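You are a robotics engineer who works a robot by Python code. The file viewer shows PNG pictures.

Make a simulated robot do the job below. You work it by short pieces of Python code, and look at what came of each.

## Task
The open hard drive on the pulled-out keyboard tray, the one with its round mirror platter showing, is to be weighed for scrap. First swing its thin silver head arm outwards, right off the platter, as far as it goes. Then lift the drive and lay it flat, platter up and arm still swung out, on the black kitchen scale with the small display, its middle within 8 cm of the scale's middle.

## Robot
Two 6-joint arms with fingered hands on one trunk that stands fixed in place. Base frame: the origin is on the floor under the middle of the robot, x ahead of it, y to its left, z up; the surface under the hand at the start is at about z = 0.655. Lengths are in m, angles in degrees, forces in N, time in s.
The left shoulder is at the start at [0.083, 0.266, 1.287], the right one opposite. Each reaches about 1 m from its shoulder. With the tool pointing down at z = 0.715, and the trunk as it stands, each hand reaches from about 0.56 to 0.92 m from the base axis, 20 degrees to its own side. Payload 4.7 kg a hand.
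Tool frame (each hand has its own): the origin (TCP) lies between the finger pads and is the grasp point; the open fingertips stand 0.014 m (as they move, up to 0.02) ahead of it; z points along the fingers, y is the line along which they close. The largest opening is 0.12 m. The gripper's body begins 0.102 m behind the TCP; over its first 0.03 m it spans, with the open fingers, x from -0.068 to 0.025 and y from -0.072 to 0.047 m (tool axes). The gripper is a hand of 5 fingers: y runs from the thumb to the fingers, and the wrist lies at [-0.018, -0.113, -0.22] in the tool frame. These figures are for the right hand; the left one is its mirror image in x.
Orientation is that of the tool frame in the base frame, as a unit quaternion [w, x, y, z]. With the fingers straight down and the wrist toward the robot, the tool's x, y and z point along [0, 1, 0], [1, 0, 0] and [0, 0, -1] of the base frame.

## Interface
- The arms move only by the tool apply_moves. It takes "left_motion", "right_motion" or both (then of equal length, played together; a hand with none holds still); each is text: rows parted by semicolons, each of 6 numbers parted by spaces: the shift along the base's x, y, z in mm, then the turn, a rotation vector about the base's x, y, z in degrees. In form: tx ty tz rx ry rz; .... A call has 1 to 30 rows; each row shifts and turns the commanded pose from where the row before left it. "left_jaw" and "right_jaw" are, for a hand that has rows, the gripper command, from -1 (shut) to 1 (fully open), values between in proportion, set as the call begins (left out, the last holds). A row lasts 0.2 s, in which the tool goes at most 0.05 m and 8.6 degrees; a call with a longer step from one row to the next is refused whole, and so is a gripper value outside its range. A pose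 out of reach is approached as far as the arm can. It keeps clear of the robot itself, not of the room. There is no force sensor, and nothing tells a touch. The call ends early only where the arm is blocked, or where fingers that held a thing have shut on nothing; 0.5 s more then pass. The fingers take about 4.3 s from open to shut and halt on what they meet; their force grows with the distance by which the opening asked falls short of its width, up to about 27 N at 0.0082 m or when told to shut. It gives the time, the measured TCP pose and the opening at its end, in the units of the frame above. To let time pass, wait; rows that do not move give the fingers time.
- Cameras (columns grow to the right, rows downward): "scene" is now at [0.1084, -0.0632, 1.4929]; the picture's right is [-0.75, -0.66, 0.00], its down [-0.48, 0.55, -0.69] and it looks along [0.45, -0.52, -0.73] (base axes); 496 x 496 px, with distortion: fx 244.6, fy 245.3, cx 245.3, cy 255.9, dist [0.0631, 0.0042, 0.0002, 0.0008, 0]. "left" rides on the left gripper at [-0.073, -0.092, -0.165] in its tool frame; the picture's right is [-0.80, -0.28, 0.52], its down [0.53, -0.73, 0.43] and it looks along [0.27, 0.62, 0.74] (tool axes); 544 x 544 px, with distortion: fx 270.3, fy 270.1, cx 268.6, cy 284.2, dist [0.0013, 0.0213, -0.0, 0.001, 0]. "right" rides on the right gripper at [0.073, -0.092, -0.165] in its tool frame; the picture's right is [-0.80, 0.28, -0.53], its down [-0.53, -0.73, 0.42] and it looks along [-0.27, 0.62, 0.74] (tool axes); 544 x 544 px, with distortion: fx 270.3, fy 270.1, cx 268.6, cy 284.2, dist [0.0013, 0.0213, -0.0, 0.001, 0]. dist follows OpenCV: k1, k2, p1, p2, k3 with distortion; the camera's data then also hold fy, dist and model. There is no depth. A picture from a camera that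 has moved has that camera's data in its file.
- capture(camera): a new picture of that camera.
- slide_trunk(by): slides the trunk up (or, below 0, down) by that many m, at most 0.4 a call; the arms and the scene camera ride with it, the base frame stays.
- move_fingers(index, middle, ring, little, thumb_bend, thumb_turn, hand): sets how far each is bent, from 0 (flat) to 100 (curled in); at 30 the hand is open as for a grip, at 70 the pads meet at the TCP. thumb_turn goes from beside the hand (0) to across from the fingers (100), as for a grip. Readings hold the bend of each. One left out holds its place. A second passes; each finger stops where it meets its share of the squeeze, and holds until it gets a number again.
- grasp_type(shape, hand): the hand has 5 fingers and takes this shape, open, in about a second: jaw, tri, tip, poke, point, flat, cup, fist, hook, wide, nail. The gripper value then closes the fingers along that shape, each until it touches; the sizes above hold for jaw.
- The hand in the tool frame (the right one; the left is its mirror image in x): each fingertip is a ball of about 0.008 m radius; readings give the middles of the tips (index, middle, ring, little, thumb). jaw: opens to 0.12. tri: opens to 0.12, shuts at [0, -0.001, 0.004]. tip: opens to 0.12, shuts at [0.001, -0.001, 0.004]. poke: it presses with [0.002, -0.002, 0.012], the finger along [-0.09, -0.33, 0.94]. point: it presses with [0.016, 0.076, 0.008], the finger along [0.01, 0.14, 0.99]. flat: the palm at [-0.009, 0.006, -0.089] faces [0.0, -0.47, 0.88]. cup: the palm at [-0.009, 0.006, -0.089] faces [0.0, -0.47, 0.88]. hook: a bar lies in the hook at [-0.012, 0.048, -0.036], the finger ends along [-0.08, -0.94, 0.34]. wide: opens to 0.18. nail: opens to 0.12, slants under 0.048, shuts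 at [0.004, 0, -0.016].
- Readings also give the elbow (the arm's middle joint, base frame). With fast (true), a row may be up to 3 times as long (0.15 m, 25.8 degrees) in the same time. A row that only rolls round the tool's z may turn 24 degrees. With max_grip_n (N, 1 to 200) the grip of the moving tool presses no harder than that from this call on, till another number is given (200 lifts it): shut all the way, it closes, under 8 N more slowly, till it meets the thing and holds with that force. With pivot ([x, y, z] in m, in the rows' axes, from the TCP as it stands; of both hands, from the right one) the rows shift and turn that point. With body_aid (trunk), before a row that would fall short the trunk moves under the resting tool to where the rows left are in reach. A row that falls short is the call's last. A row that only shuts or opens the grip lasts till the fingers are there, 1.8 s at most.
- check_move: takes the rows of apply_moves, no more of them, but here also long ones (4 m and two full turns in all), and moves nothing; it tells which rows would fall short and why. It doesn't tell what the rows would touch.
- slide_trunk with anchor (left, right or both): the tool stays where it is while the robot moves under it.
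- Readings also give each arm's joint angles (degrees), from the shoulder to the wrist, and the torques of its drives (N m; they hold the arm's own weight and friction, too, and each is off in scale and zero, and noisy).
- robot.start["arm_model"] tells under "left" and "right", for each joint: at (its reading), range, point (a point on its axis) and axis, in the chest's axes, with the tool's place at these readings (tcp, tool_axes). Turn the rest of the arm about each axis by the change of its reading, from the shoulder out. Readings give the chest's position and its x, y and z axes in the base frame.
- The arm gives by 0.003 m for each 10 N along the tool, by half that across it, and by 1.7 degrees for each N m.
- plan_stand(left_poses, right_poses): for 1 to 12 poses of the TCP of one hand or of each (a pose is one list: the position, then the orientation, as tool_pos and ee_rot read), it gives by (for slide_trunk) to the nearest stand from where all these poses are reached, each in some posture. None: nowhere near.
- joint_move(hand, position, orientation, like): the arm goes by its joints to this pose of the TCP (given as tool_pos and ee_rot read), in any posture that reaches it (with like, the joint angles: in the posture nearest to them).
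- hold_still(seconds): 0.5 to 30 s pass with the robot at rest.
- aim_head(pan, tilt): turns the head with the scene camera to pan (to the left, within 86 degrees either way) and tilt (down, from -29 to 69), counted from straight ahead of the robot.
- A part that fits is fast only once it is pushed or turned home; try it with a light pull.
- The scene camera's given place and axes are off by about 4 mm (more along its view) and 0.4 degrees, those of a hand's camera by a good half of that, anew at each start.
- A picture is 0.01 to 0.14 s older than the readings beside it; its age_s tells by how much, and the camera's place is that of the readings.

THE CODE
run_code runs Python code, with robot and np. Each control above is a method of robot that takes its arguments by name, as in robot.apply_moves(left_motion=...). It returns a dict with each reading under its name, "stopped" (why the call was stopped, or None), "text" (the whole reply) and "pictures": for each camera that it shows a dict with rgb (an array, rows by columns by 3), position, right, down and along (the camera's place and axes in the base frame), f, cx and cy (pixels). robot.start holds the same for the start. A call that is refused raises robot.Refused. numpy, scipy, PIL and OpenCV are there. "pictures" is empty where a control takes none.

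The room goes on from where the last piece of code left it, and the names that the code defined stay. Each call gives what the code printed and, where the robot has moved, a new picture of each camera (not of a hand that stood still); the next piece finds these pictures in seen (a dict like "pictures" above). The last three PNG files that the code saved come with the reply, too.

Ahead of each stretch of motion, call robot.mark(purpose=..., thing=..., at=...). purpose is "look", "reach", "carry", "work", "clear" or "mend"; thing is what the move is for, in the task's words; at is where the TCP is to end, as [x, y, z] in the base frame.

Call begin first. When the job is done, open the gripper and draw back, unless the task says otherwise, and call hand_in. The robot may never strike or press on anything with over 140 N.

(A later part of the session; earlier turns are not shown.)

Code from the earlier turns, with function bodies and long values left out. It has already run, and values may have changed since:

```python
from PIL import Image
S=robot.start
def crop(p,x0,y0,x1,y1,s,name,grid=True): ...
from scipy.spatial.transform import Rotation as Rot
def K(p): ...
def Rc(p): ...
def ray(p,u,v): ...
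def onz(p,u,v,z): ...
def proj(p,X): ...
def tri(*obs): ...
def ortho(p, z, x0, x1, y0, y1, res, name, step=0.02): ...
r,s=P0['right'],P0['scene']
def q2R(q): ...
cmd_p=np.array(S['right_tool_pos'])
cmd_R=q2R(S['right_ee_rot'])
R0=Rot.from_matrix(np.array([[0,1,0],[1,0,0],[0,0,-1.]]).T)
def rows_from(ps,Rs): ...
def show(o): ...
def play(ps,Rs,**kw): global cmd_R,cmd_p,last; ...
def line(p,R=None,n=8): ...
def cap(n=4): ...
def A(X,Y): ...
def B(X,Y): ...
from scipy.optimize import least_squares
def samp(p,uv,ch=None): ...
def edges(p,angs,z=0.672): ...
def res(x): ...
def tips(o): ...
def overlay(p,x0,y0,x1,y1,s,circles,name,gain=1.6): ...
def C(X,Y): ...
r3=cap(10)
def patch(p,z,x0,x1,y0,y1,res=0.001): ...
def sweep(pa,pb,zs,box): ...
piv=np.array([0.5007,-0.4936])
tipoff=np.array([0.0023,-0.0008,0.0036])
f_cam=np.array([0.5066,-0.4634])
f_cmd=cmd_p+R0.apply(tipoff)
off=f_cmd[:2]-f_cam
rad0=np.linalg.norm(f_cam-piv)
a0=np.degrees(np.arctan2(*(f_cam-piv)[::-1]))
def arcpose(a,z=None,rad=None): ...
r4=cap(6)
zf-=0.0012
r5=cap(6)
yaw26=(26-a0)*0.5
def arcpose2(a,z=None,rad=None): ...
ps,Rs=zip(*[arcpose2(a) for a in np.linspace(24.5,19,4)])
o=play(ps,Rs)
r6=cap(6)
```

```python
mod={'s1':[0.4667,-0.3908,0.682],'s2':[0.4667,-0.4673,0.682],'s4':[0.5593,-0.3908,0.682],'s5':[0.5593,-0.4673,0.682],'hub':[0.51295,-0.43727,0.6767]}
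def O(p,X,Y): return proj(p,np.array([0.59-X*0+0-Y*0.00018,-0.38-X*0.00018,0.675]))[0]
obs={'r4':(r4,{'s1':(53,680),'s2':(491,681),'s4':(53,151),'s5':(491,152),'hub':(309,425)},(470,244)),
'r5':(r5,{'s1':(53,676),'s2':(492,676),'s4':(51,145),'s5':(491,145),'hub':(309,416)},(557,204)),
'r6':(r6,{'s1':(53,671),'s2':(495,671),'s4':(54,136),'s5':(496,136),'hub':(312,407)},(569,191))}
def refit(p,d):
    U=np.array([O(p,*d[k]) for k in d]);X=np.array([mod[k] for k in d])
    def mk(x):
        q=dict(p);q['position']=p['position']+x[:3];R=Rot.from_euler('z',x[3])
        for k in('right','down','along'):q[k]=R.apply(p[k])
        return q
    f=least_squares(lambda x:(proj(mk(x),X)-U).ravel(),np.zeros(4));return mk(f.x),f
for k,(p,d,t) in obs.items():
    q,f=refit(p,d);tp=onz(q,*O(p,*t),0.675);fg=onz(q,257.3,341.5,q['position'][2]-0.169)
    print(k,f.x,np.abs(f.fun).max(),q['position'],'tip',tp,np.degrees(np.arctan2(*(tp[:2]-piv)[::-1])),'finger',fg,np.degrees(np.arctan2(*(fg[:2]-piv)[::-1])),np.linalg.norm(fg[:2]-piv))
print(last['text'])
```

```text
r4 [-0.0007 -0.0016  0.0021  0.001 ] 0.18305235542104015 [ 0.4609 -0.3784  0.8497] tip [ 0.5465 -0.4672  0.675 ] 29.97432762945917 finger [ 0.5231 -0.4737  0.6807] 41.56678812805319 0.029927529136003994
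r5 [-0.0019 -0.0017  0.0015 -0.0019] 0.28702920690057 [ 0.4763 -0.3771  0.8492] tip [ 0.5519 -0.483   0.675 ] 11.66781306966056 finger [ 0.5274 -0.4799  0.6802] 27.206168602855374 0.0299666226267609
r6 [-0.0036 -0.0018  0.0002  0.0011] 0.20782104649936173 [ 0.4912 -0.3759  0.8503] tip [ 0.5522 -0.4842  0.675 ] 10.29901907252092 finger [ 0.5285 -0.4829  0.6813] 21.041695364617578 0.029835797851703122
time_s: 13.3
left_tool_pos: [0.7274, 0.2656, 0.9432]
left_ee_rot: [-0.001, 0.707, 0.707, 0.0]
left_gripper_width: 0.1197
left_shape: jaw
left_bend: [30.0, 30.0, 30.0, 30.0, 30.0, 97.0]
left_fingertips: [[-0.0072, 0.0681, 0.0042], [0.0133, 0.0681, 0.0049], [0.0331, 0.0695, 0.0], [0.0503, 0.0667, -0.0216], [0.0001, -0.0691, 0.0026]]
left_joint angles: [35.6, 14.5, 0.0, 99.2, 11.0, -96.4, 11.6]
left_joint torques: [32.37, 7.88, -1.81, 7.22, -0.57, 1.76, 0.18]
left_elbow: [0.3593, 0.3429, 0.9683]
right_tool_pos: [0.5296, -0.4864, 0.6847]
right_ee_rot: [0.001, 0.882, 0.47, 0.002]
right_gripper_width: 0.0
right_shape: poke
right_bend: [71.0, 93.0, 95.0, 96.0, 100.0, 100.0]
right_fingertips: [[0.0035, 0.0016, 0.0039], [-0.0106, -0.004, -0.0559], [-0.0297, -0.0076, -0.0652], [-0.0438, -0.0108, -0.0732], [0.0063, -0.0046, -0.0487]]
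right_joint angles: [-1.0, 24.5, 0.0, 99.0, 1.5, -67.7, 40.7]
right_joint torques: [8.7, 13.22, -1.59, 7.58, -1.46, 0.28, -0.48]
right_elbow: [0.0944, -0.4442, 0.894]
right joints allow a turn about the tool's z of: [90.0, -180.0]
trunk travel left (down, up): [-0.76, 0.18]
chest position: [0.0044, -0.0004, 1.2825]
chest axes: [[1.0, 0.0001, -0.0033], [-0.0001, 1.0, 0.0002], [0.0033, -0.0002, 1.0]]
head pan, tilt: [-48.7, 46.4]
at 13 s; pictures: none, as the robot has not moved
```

```python
robot.mark(purpose="reach",thing="open hard drive, by its long sides",at=[0.513,-0.454,0.675])
p0=cmd_p.copy();Rs0=cmd_R;pe=np.array([0.510,-0.455,0.722]);w=(R0*Rs0.inv()).as_rotvec()
hz=[0.07,0.2,0.4,0.6,0.77,0.9,0.97,1,1];hx=[0,0,0.06,0.2,0.4,0.6,0.8,0.94,1]
ps=[np.r_[p0[:2]+(pe-p0)[:2]*b,p0[2]+(pe[2]-p0[2])*a] for a,b in zip(hz,hx)];Rs=[Rot.from_rotvec(w*b)*Rs0 for b in hx]
o=play(ps,Rs)
o=robot.grasp_type(shape='jaw',hand='right');show(o)
r7=cap(6);print(tips(o),r7['position'])
ortho(r7,0.675,0.44,0.59,-0.55,-0.38,0.00018,'a.png',0.01)
ims=[ortho(p,0.750,0.57,0.63,-0.56,-0.36,0.00025,None,0.02) for p in (r,r3,r6,r7)]
Image.fromarray(np.vstack(ims)).save('b.png')
```

```text
stopped None t 15.5
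  right_tool_pos [0.508, -0.455, 0.7267]
  right_ee_rot [0.002, 0.71, 0.704, -0.001]
  right_gripper_width 0.0
  right_bend [71.0, 93.0, 95.0, 96.0, 100.0, 100.0]
  right_fingertips [[0.0033, 0.0, 0.0046], [-0.0106, -0.004, -0.0559], [-0.0297, -0.0076, -0.0652], [-0.0438, -0.0108, -0.0732], [0.0063, -0.0046, -0.0487]]
  right_joint angles [-4.9, 32.5, 0.0, 106.8, 27.2, -62.7, 8.8]
  right_joint torques [7.8, 14.08, -1.85, 9.43, -0.4, 1.09, -0.29]
  chest position [0.0039, -0.0012, 1.2823]
stopped None t 16.4
  right_tool_pos [0.5071, -0.4555, 0.7255]
  right_ee_rot [0.0, 0.706, 0.708, 0.0]
  right_gripper_width 0.1125
  right_bend [31.0, 33.0, 36.0, 42.0, 33.0, 98.0]
  right_fingertips [[0.0063, 0.0649, 0.0046], [-0.0126, 0.0636, 0.0048], [-0.0315, 0.0584, 0.0014], [-0.0526, 0.0541, -0.017], [-0.0002, -0.0659, 0.0031]]
  right_joint angles [-5.0, 32.7, 0.0, 106.6, 27.9, -62.5, 8.3]
  right_joint torques [8.82, 14.94, -1.96, 9.17, -0.49, 1.19, -0.27]
  chest position [0.004, -0.0012, 1.2823]
[[ 0.572  -0.449   0.7209]
 [ 0.5707 -0.4679  0.7207]
 [ 0.5656 -0.4868  0.7241]
 [ 0.5613 -0.5079  0.7425]
 [ 0.4412 -0.4559  0.7224]] [ 0.4154 -0.3818  0.8902]
at 16 s; pictures: scene, right, a.png, b.png
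```

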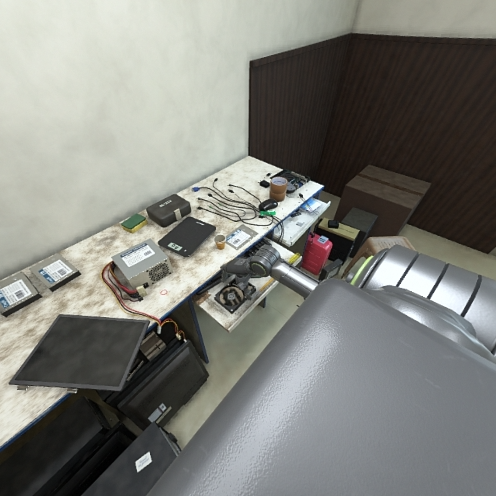

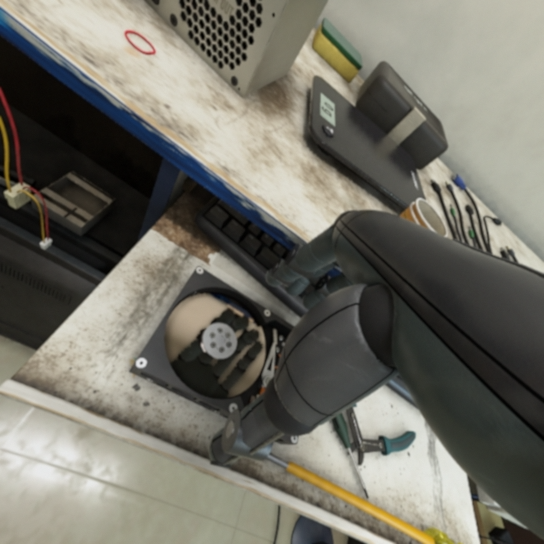

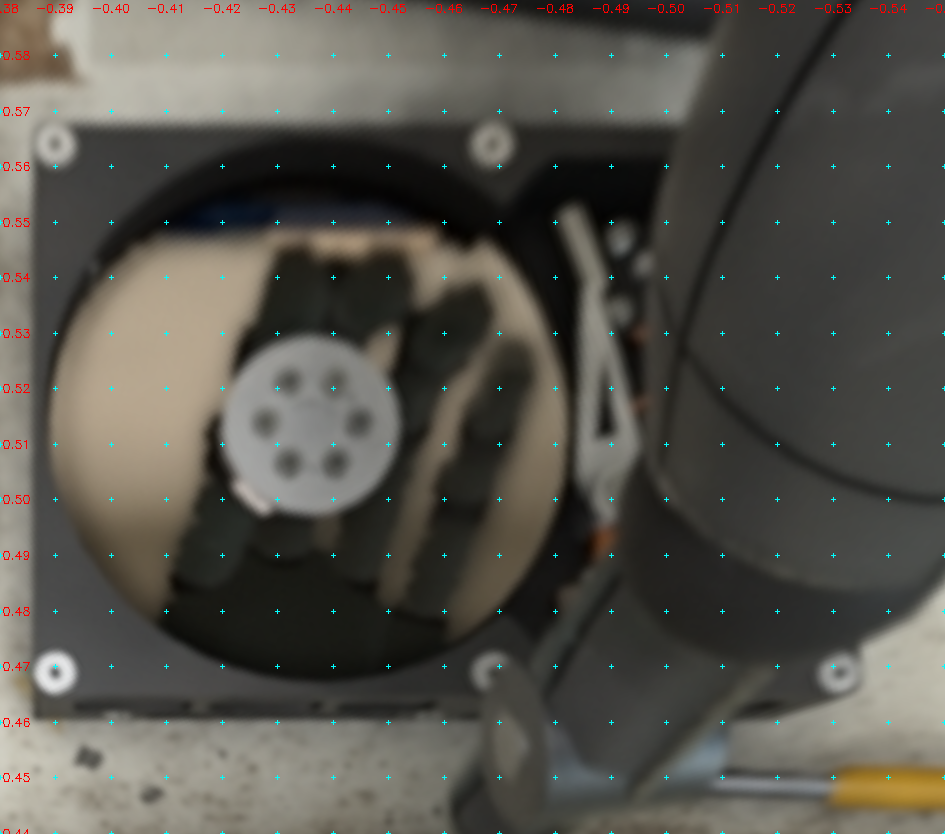

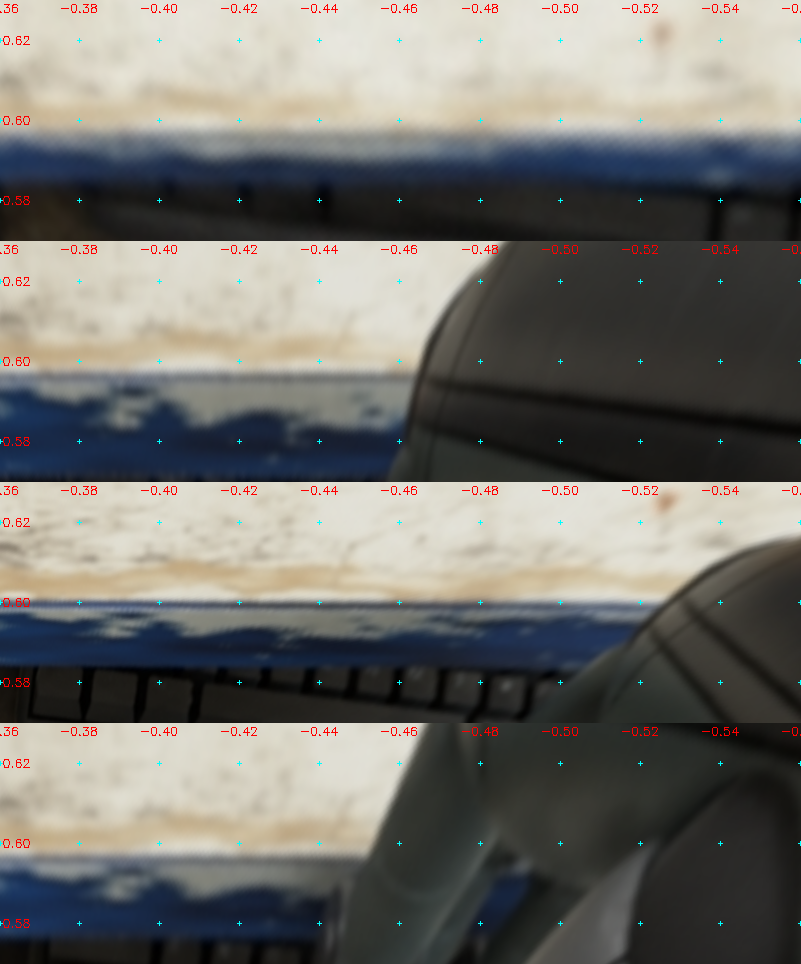

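```python
print(robot.check_move(right_motion="0 0 0 0 0 0")['text'])
r7=cap(8)
tcp=np.array([0.5073,-0.4552,0.7255])
jt=np.array([[0.007,0.068,0.004],[-0.013,0.068,0.005],[-0.033,0.069,0],[-0.051,0.067,-0.022],[0,-0.069,0.002]])
tcpc=r7['position']-R0.apply([0.073,-0.092,-0.165]);print(tcpc)
overlay(r7,240,200,400,330,6,[(tcpc+R0.apply(t),0.008,(255,0,0)) for t in jt],'a.png',2.2)
overlay(r7,190,380,300,490,8,[(tcpc+R0.apply(t),0.008,(255,0,0)) for t in jt],'b.png',1.6)
overlay(s,240,150,350,260,9,[(t,0.008,(255,0,0)) for t in tips(S)],'c.png',1.3)
```

```text
every row is in reach
right fingertips at the last pose, as now bent (base frame): [[0.571, -0.448, 0.72], [0.575, -0.468, 0.721], [0.574, -0.487, 0.724], [0.571, -0.506, 0.746], [0.438, -0.455, 0.723]]
[ 0.5073 -0.4547  0.7253]
at 17 s; pictures: scene, right, a.png, b.png, c.png
```

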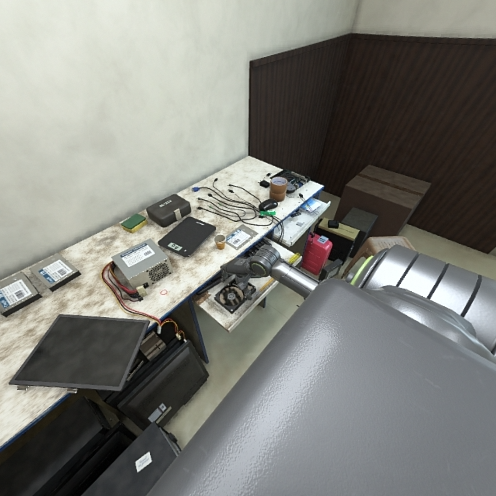

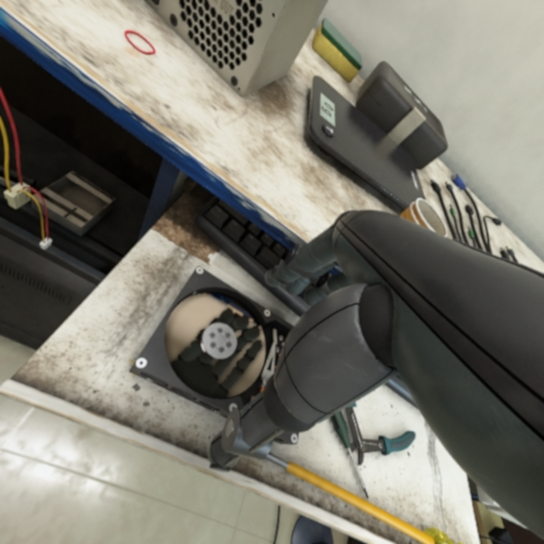

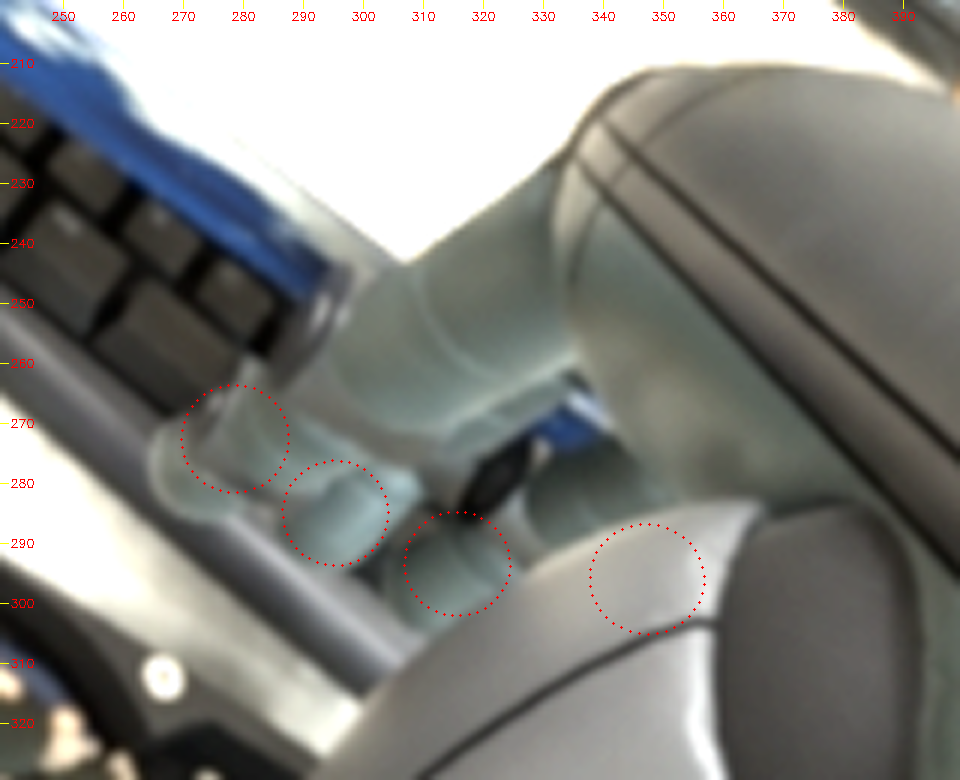

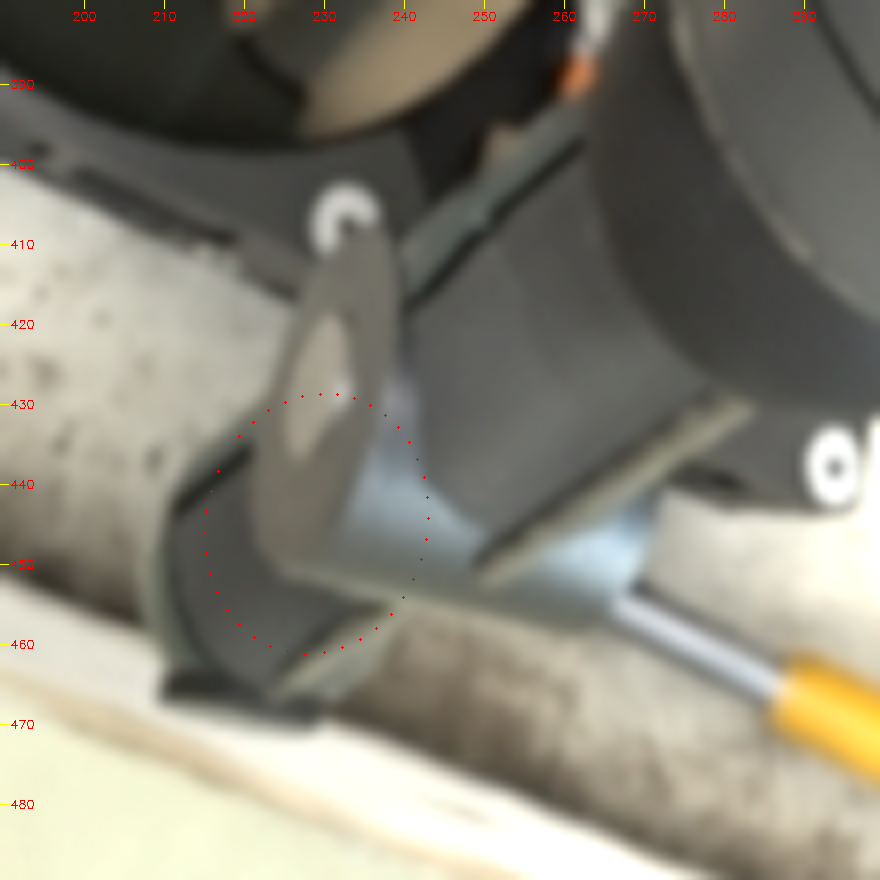

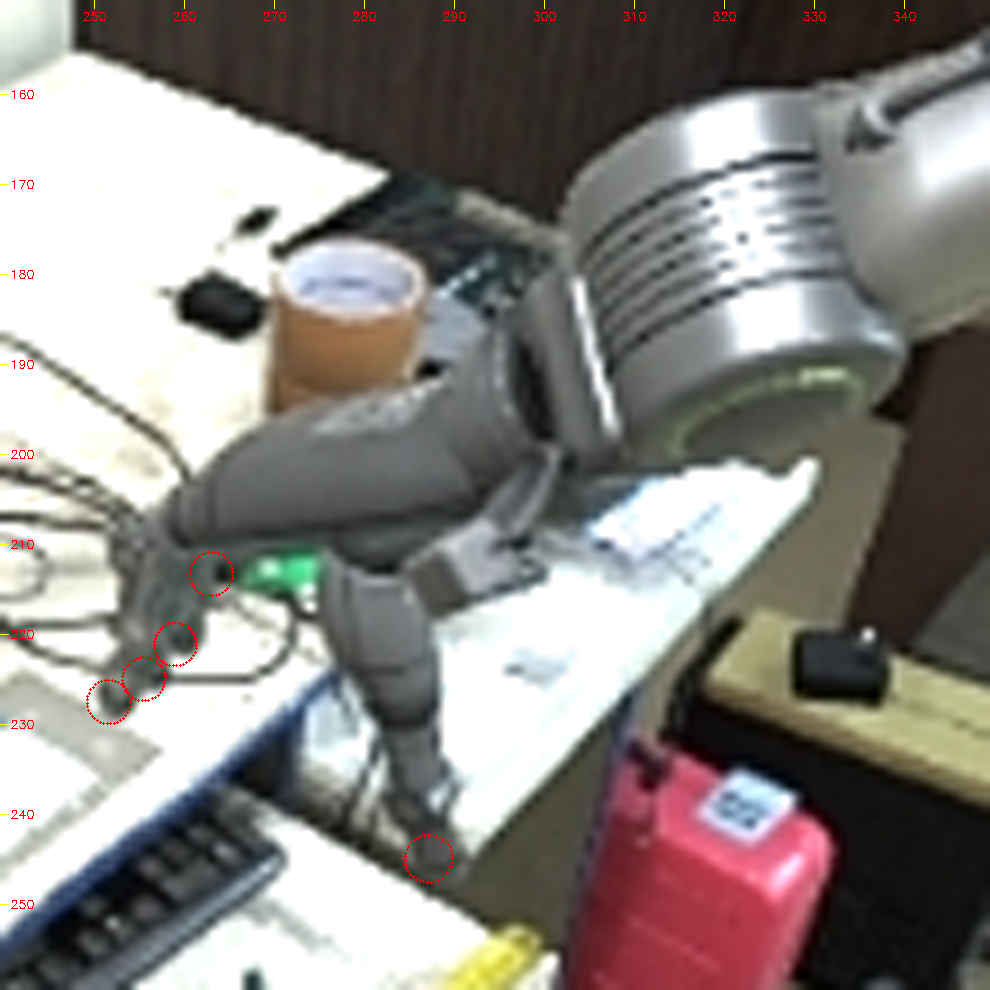

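```python
bias=np.array([0.0028,0.0003,-0.0036])
way=[(0.5074,0.722),(0.5077,0.713),(0.508,0.703),(0.5093,0.694),(0.5113,0.687),(0.5132,0.681),(0.514,0.677),(0.5142,0.675)]
ps=[np.array([x,-0.455,z])+bias for x,z in way]
o=play(ps,[R0]*len(ps),right_jaw=0.116/0.06-1)
r8=cap(4);print(tips(o),r8['position'])
ortho(r8,0.682,0.42,0.61,-0.55,-0.37,0.0002,'a.png',0.01)
overlay(r8,150,220,400,500,3.5,[],'b.png',1.5)
```

```text
stopped None t 18.6
  right_tool_pos [0.5122, -0.4551, 0.6741]
  right_ee_rot [0.0, 0.706, 0.708, 0.0]
  right_gripper_width 0.1112
  right_bend [31.0, 32.0, 31.0, 35.0, 35.0, 98.0]
  right_fingertips [[0.0072, 0.0671, 0.004], [-0.0128, 0.066, 0.0039], [-0.0315, 0.067, 0.0003], [-0.05, 0.0621, -0.0182], [0.0001, -0.0672, 0.004]]
  right_joint angles [-4.2, 28.7, 0.0, 98.4, 26.6, -56.3, 3.2]
  right_joint torques [9.26, 13.54, -1.21, 8.72, -0.46, 1.21, -0.35]
  chest position [0.004, -0.0011, 1.2823]
[[ 0.5793 -0.4477  0.6701]
 [ 0.5782 -0.4677  0.6702]
 [ 0.5793 -0.4864  0.6738]
 [ 0.5744 -0.5049  0.6923]
 [ 0.445  -0.4552  0.6701]] [ 0.422  -0.3819  0.8402]
at 19 s; pictures: scene, right, a.png, b.png
```

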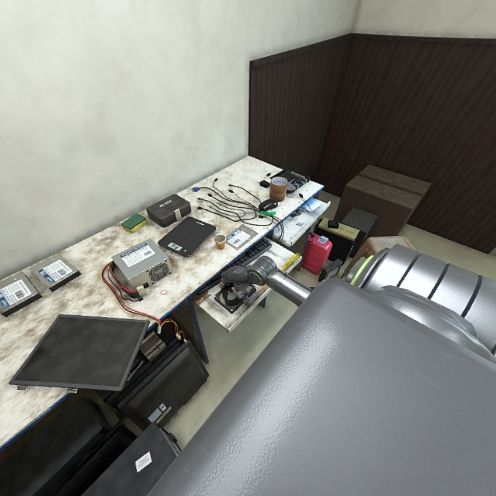

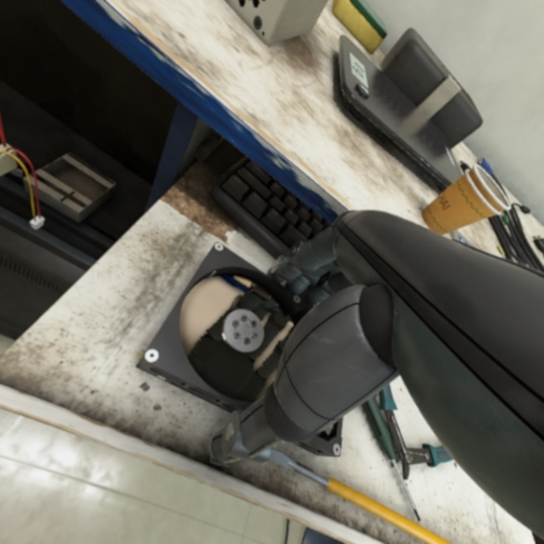

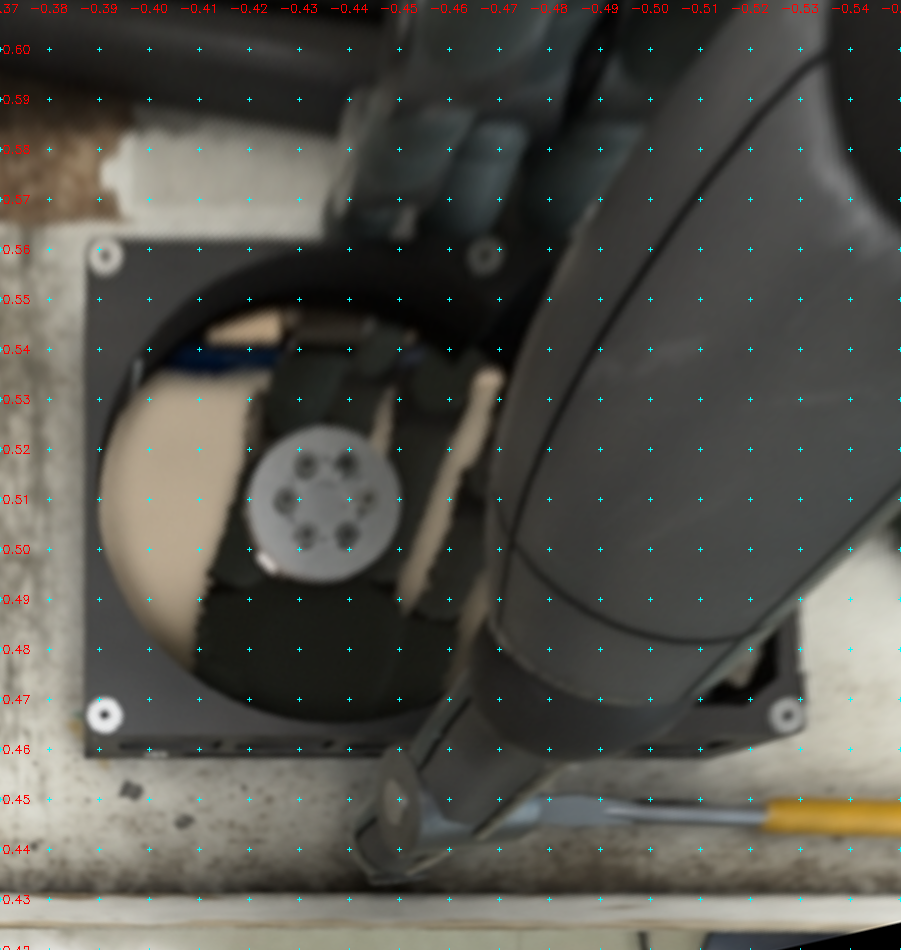

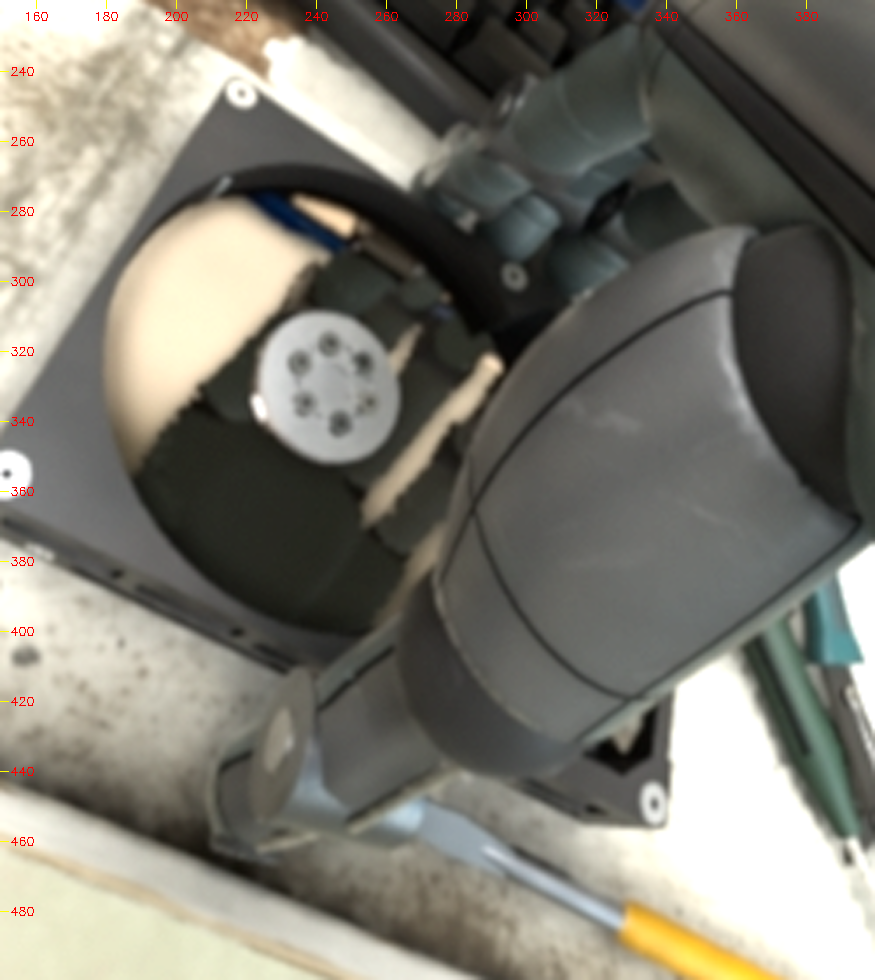

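```python
p=cmd_p+[0,0,-0.0015]
o=play([p]*5,[R0]*5,right_jaw=0.086/0.06-1)
r9=cap(4);print(tips(o),r9['position'])
ortho(r9,0.682,0.42,0.61,-0.55,-0.37,0.0002,'a.png',0.01)
overlay(r9,130,220,400,500,3.5,[],'b.png',1.5)
ortho(r,0.769,0.62,0.98,-0.68,-0.32,0.0004,'c.png',0.02)
```

```text
stopped None t 20.0
  right_tool_pos [0.5132, -0.4552, 0.6742]
  right_ee_rot [0.0, 0.706, 0.708, -0.002]
  right_gripper_width 0.0951
  right_bend [37.0, 37.0, 37.0, 41.0, 41.0, 98.0]
  right_fingertips [[0.0066, 0.0578, 0.0045], [-0.0129, 0.0581, 0.0041], [-0.0334, 0.0581, -0.0002], [-0.0498, 0.055, -0.0161], [0.0012, -0.0549, 0.0042]]
  right_joint angles [-4.1, 28.6, 0.0, 98.1, 26.6, -56.2, 3.0]
  right_joint torques [9.44, 13.54, -1.61, 10.24, -0.37, 1.57, -0.21]
  chest position [0.004, -0.0011, 1.2823]
[[ 0.571  -0.4484  0.6695]
 [ 0.5713 -0.4679  0.67  ]
 [ 0.5714 -0.4884  0.6743]
 [ 0.5684 -0.5048  0.6903]
 [ 0.4583 -0.4542  0.6702]] [ 0.4218 -0.3823  0.8393]
at 20 s; pictures: scene, right, a.png, b.png, c.png
```

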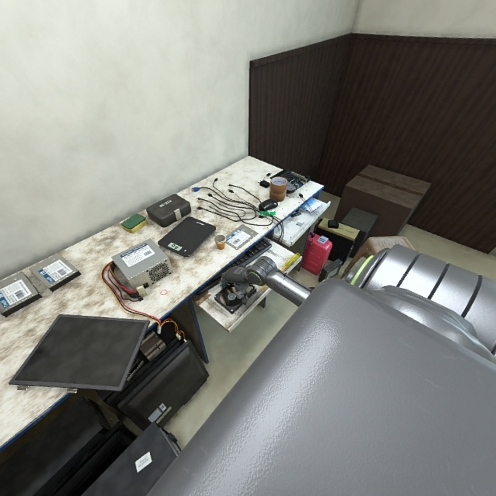

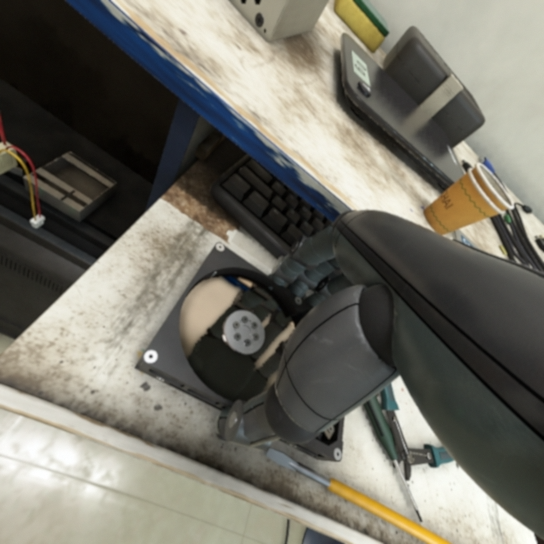

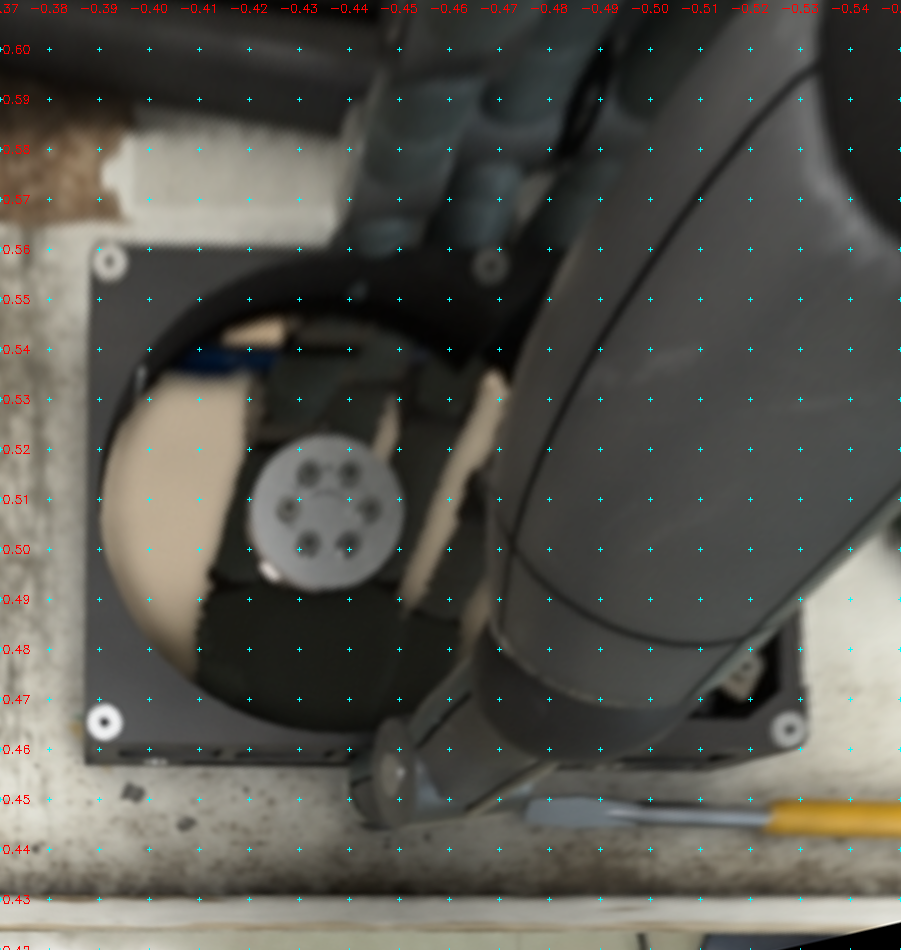

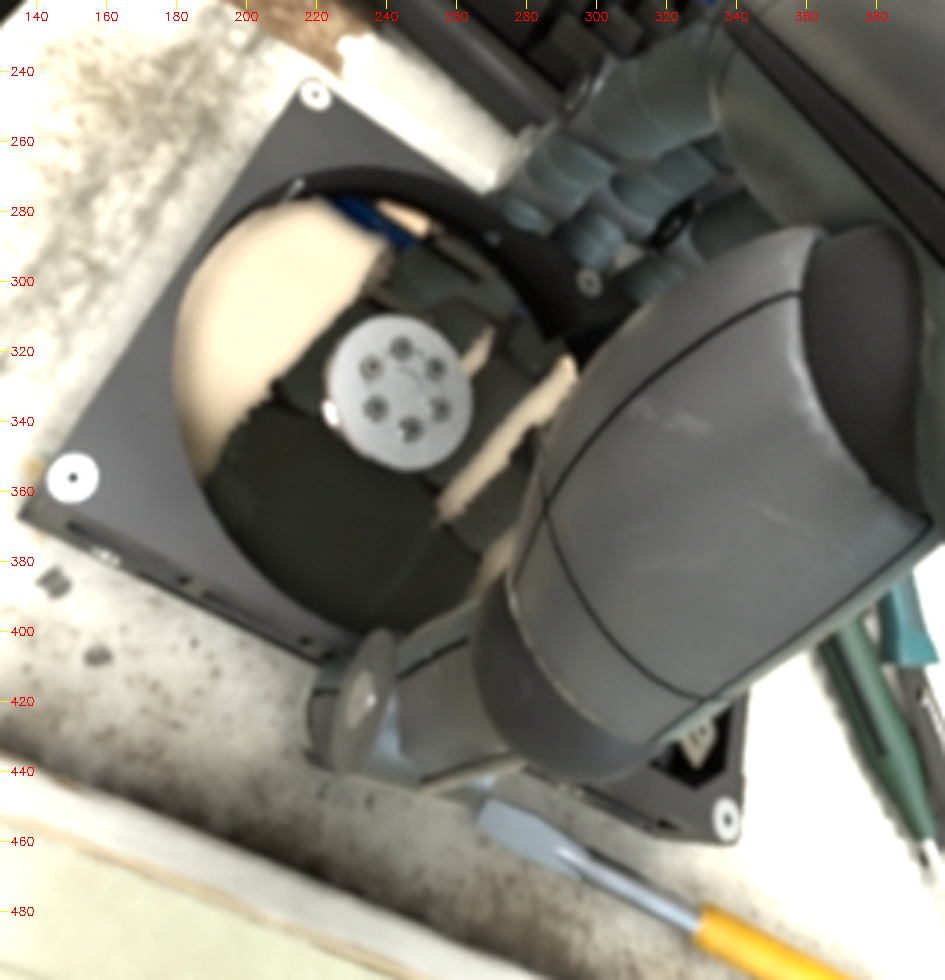

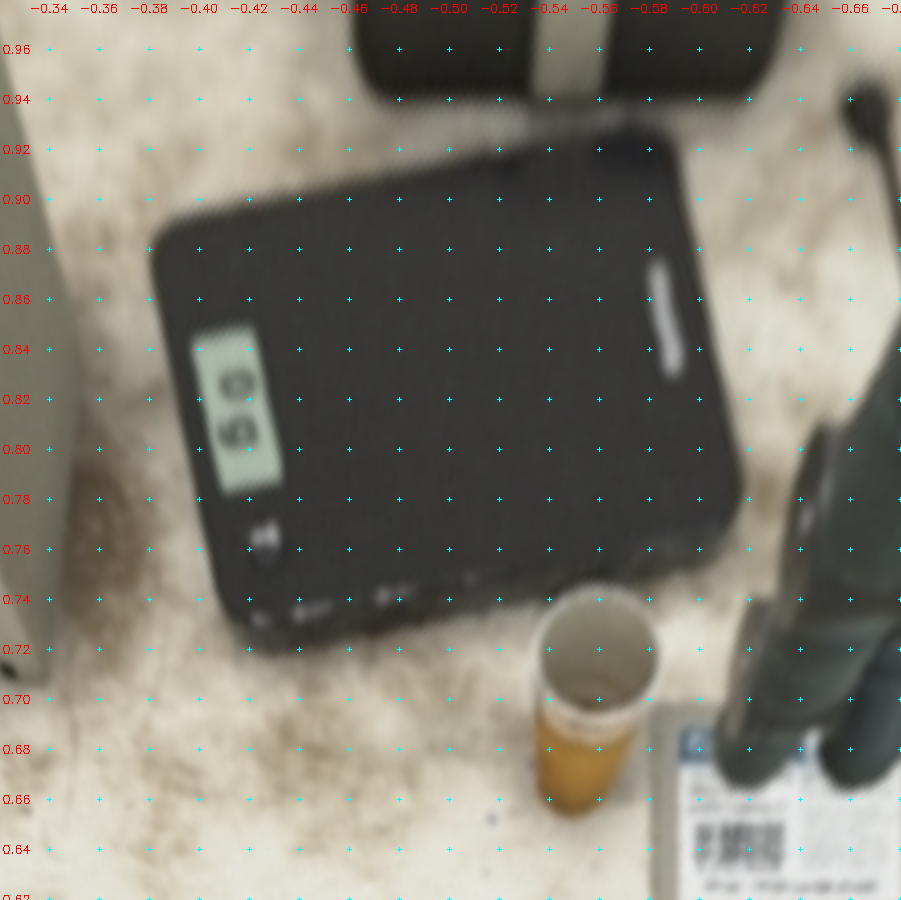

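```python
robot.mark(purpose="carry",thing="open hard drive, to the black kitchen scale",at=[0.833,-0.506,0.788])
grasp_cmd=cmd_p.copy()
d=[(0,0.001),(-0.002,0.005),(-0.006,0.011),(-0.009,0.019),(-0.013,0.030),(-0.016,0.042),(-0.018,0.05)]
ps=[grasp_cmd+[a,0,b] for a,b in d]
o=play(ps,[R0]*len(ps),right_jaw=0.080/0.06-1)
r10=cap(4);print(r10['position'])
overlay(r10,130,220,400,500,3.5,[],'b.png',1.5)
```

```text
stopped None t 21.7
  right_tool_pos [0.4958, -0.4541, 0.724]
  right_ee_rot [0.001, 0.706, 0.708, 0.0]
  right_gripper_width 0.0951
  right_bend [37.0, 37.0, 37.0, 41.0, 41.0, 98.0]
  right_fingertips [[0.0066, 0.0578, 0.0045], [-0.0129, 0.0587, 0.0048], [-0.0334, 0.0581, -0.0002], [-0.0493, 0.0537, -0.0157], [0.0012, -0.0549, 0.0042]]
  right_joint angles [-6.4, 32.7, 0.0, 107.7, 27.7, -62.0, 8.5]
  right_joint torques [9.55, 15.28, -1.72, 10.64, -0.38, 1.67, -0.26]
  chest position [0.0043, -0.0015, 1.2823]
[ 0.4043 -0.3811  0.8886]
at 22 s; pictures: scene, right, b.png
```

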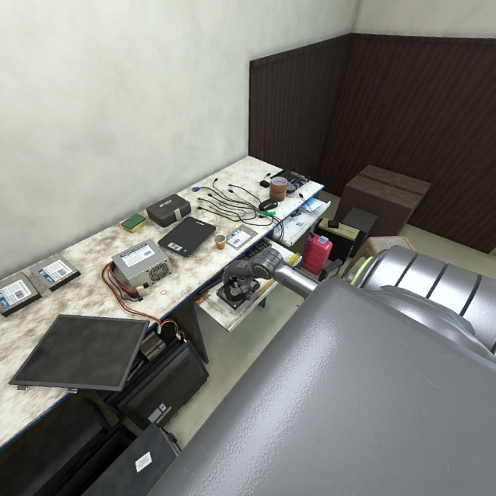

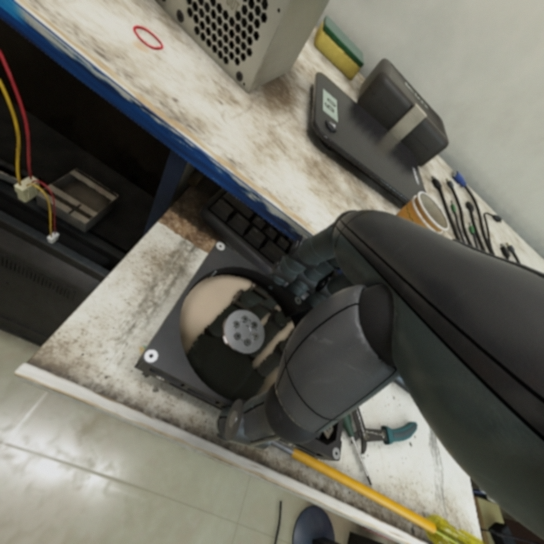

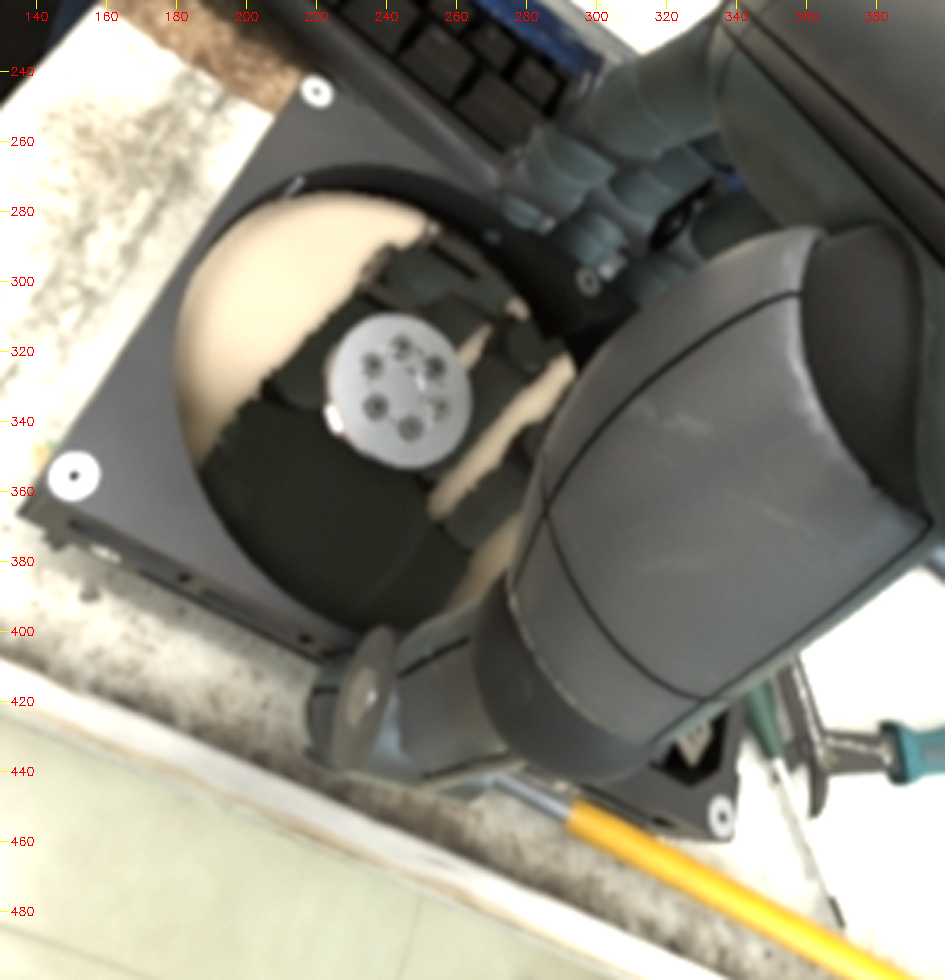

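```python
print('cup rim',tri((r,253,244),(r3,462,187),(r6,373,92)))
from scipy.interpolate import CubicSpline
W=np.array([cmd_p,[0.499,-0.455,0.78],[0.53,-0.456,0.843],[0.61,-0.463,0.872],[0.72,-0.48,0.873],[0.81,-0.499,0.848],[0.835,-0.506,0.797]])
u=np.r_[0,np.cumsum(np.linalg.norm(np.diff(W,axis=0),axis=1))];cs=CubicSpline(u,W,bc_type='natural')
n=22;ts=(1-np.cos(np.pi*np.arange(1,n+1)/n))/2
ps=list(cs(ts*u[-1]));yw=12*np.clip((ts-0.25)/0.7,0,1);Rs=[Rot.from_euler('z',a,degrees=True)*R0 for a in yw]
print(np.array(ps))
c=robot.check_move(right_motion=rows_from(ps,Rs))['text'];print(c)
if c.startswith('every row'):
    o=play(ps,Rs)
    r11=cap(4);print(r11['position'],o['right_elbow'])
    overlay(r11,60,180,420,540,2.7,[],'b.png',1.5)
    ortho(r11,0.769,0.66,0.98,-0.66,-0.34,0.00036,'c.png',0.02)
```

```text
cup rim (array([ 0.684 , -0.5519,  0.8005]), [0.0009, 0.0021, 0.0015])
[[ 0.4988 -0.4547  0.7223]
 [ 0.4982 -0.4548  0.7296]
 [ 0.4975 -0.4548  0.7415]
 [ 0.4972 -0.4549  0.7579]
 [ 0.4988 -0.455   0.7785]
 [ 0.5047 -0.4551  0.8026]
 [ 0.517  -0.4554  0.8277]
 [ 0.5375 -0.4565  0.8491]
 [ 0.5662 -0.4586  0.8631]
 [ 0.5998 -0.4619  0.8707]
 [ 0.6339 -0.4659  0.8741]
 [ 0.667  -0.4707  0.8749]
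 [ 0.6999 -0.4763  0.874 ]
 [ 0.733  -0.4825  0.8722]
 [ 0.7645 -0.4889  0.8687]
 [ 0.7905 -0.4945  0.8611]
 [ 0.8091 -0.4988  0.8489]
 [ 0.8205 -0.5017  0.8334]
 [ 0.8274 -0.5037  0.8185]
 [ 0.8317 -0.505   0.8068]
 [ 0.8342 -0.5057  0.7995]
 [ 0.835  -0.506   0.797 ]]
every row is in reach
right fingertips at the last pose, as now bent (base frame): [[0.887, -0.487, 0.795], [0.891, -0.507, 0.795], [0.896, -0.527, 0.8], [0.895, -0.544, 0.816], [0.778, -0.517, 0.796]]
stopped None t 27.4
  right_tool_pos [0.8313, -0.5059, 0.8]
  right_ee_rot [0.001, 0.631, 0.775, -0.002]
  right_gripper_width 0.0958
  right_bend [37.0, 37.0, 37.0, 41.0, 41.0, 98.0]
  right_fingertips [[0.0066, 0.0578, 0.0045], [-0.0129, 0.0587, 0.0048], [-0.0317, 0.0577, 0.0005], [-0.0493, 0.0537, -0.0157], [0.0012, -0.0549, 0.0042]]
  right_joint angles [47.4, 32.5, 0.0, 32.9, 47.0, -53.0, -34.2]
  right_joint torques [32.48, 18.68, -1.55, 11.05, 0.62, 1.15, -0.26]
  chest position [0.0076, -0.0014, 1.2818]
[ 0.7282 -0.4528  0.9652] [0.4089, -0.4478, 1.0798]
at 27 s; pictures: scene, right, b.png, c.png
```

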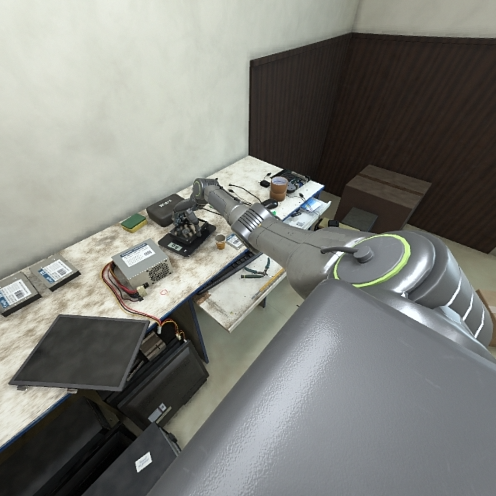

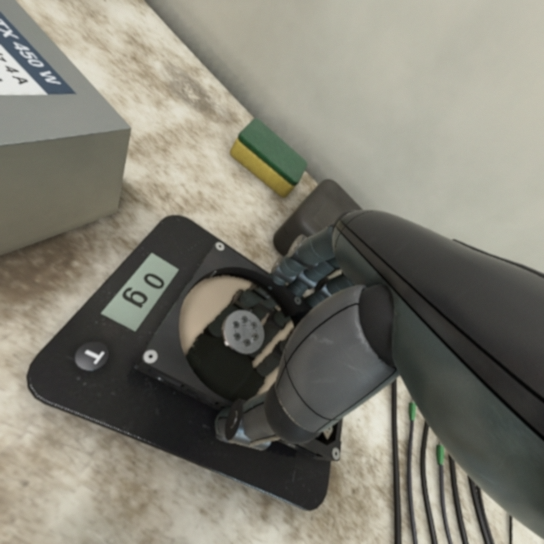

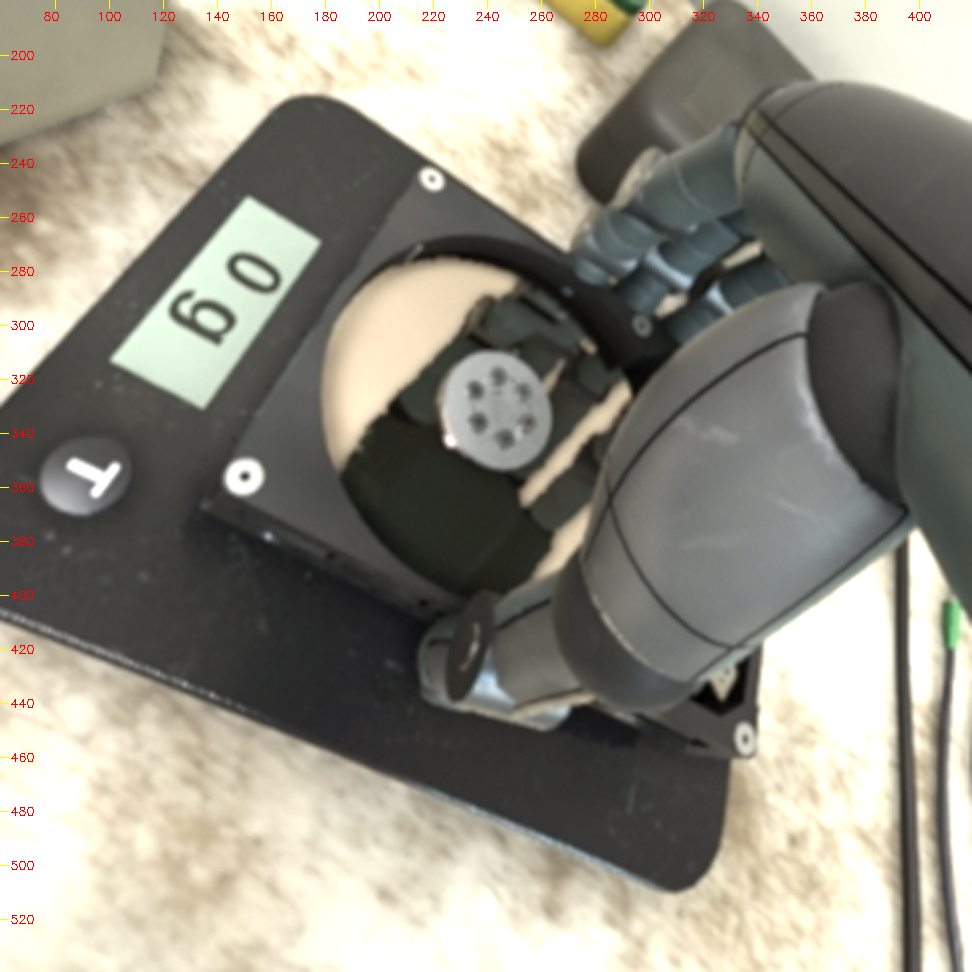

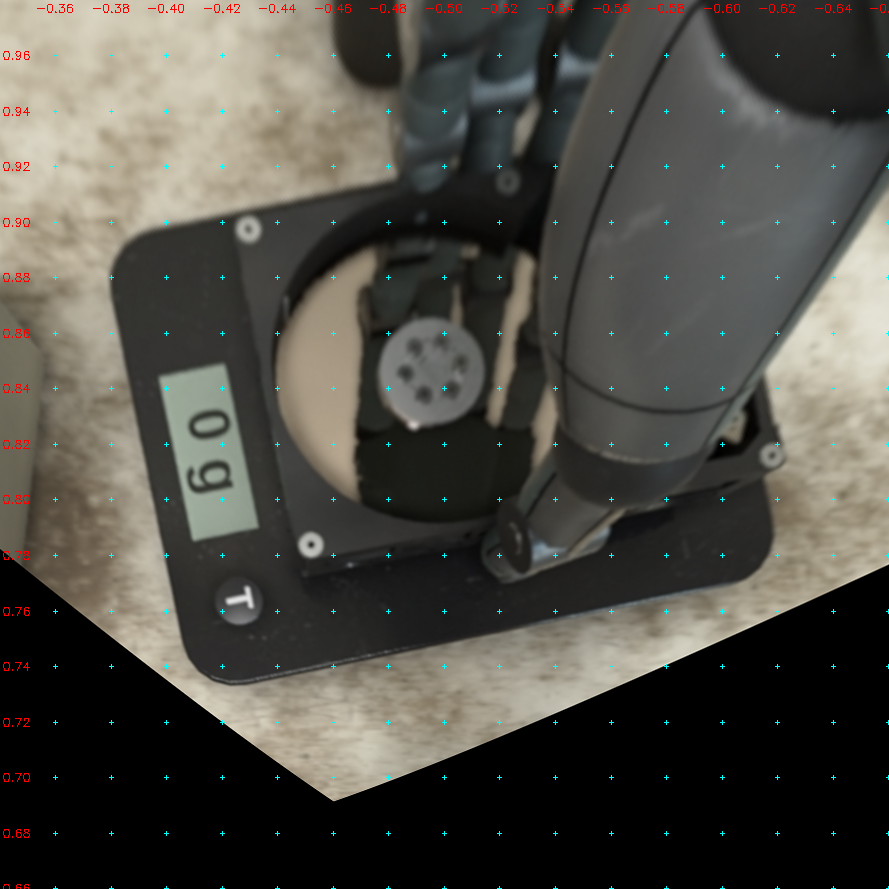

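```python
o=play(*line(cmd_p+[0,0,-0.013],None,5))
r12=cap(2);print(r12['position'])
overlay(r12,60,180,420,540,2.7,[],'b.png',1.5)
```

```text
stopped None t 28.7
  right_tool_pos [0.8306, -0.5054, 0.7869]
  right_ee_rot [0.001, 0.631, 0.776, -0.002]
  right_gripper_width 0.0958
  right_bend [37.0, 37.0, 37.0, 41.0, 41.0, 98.0]
  right_fingertips [[0.0066, 0.0578, 0.0045], [-0.0129, 0.0587, 0.0048], [-0.0317, 0.0577, 0.0005], [-0.0493, 0.0537, -0.0157], [0.0012, -0.0549, 0.0042]]
  right_joint angles [48.1, 32.0, 0.0, 29.2, 48.0, -50.9, -36.6]
  right_joint torques [32.83, 17.33, -1.83, 10.57, 0.54, 1.31, -0.28]
  chest position [0.0076, -0.0013, 1.2818]
[ 0.7271 -0.453   0.9514]
at 29 s; pictures: scene, right, b.png
```

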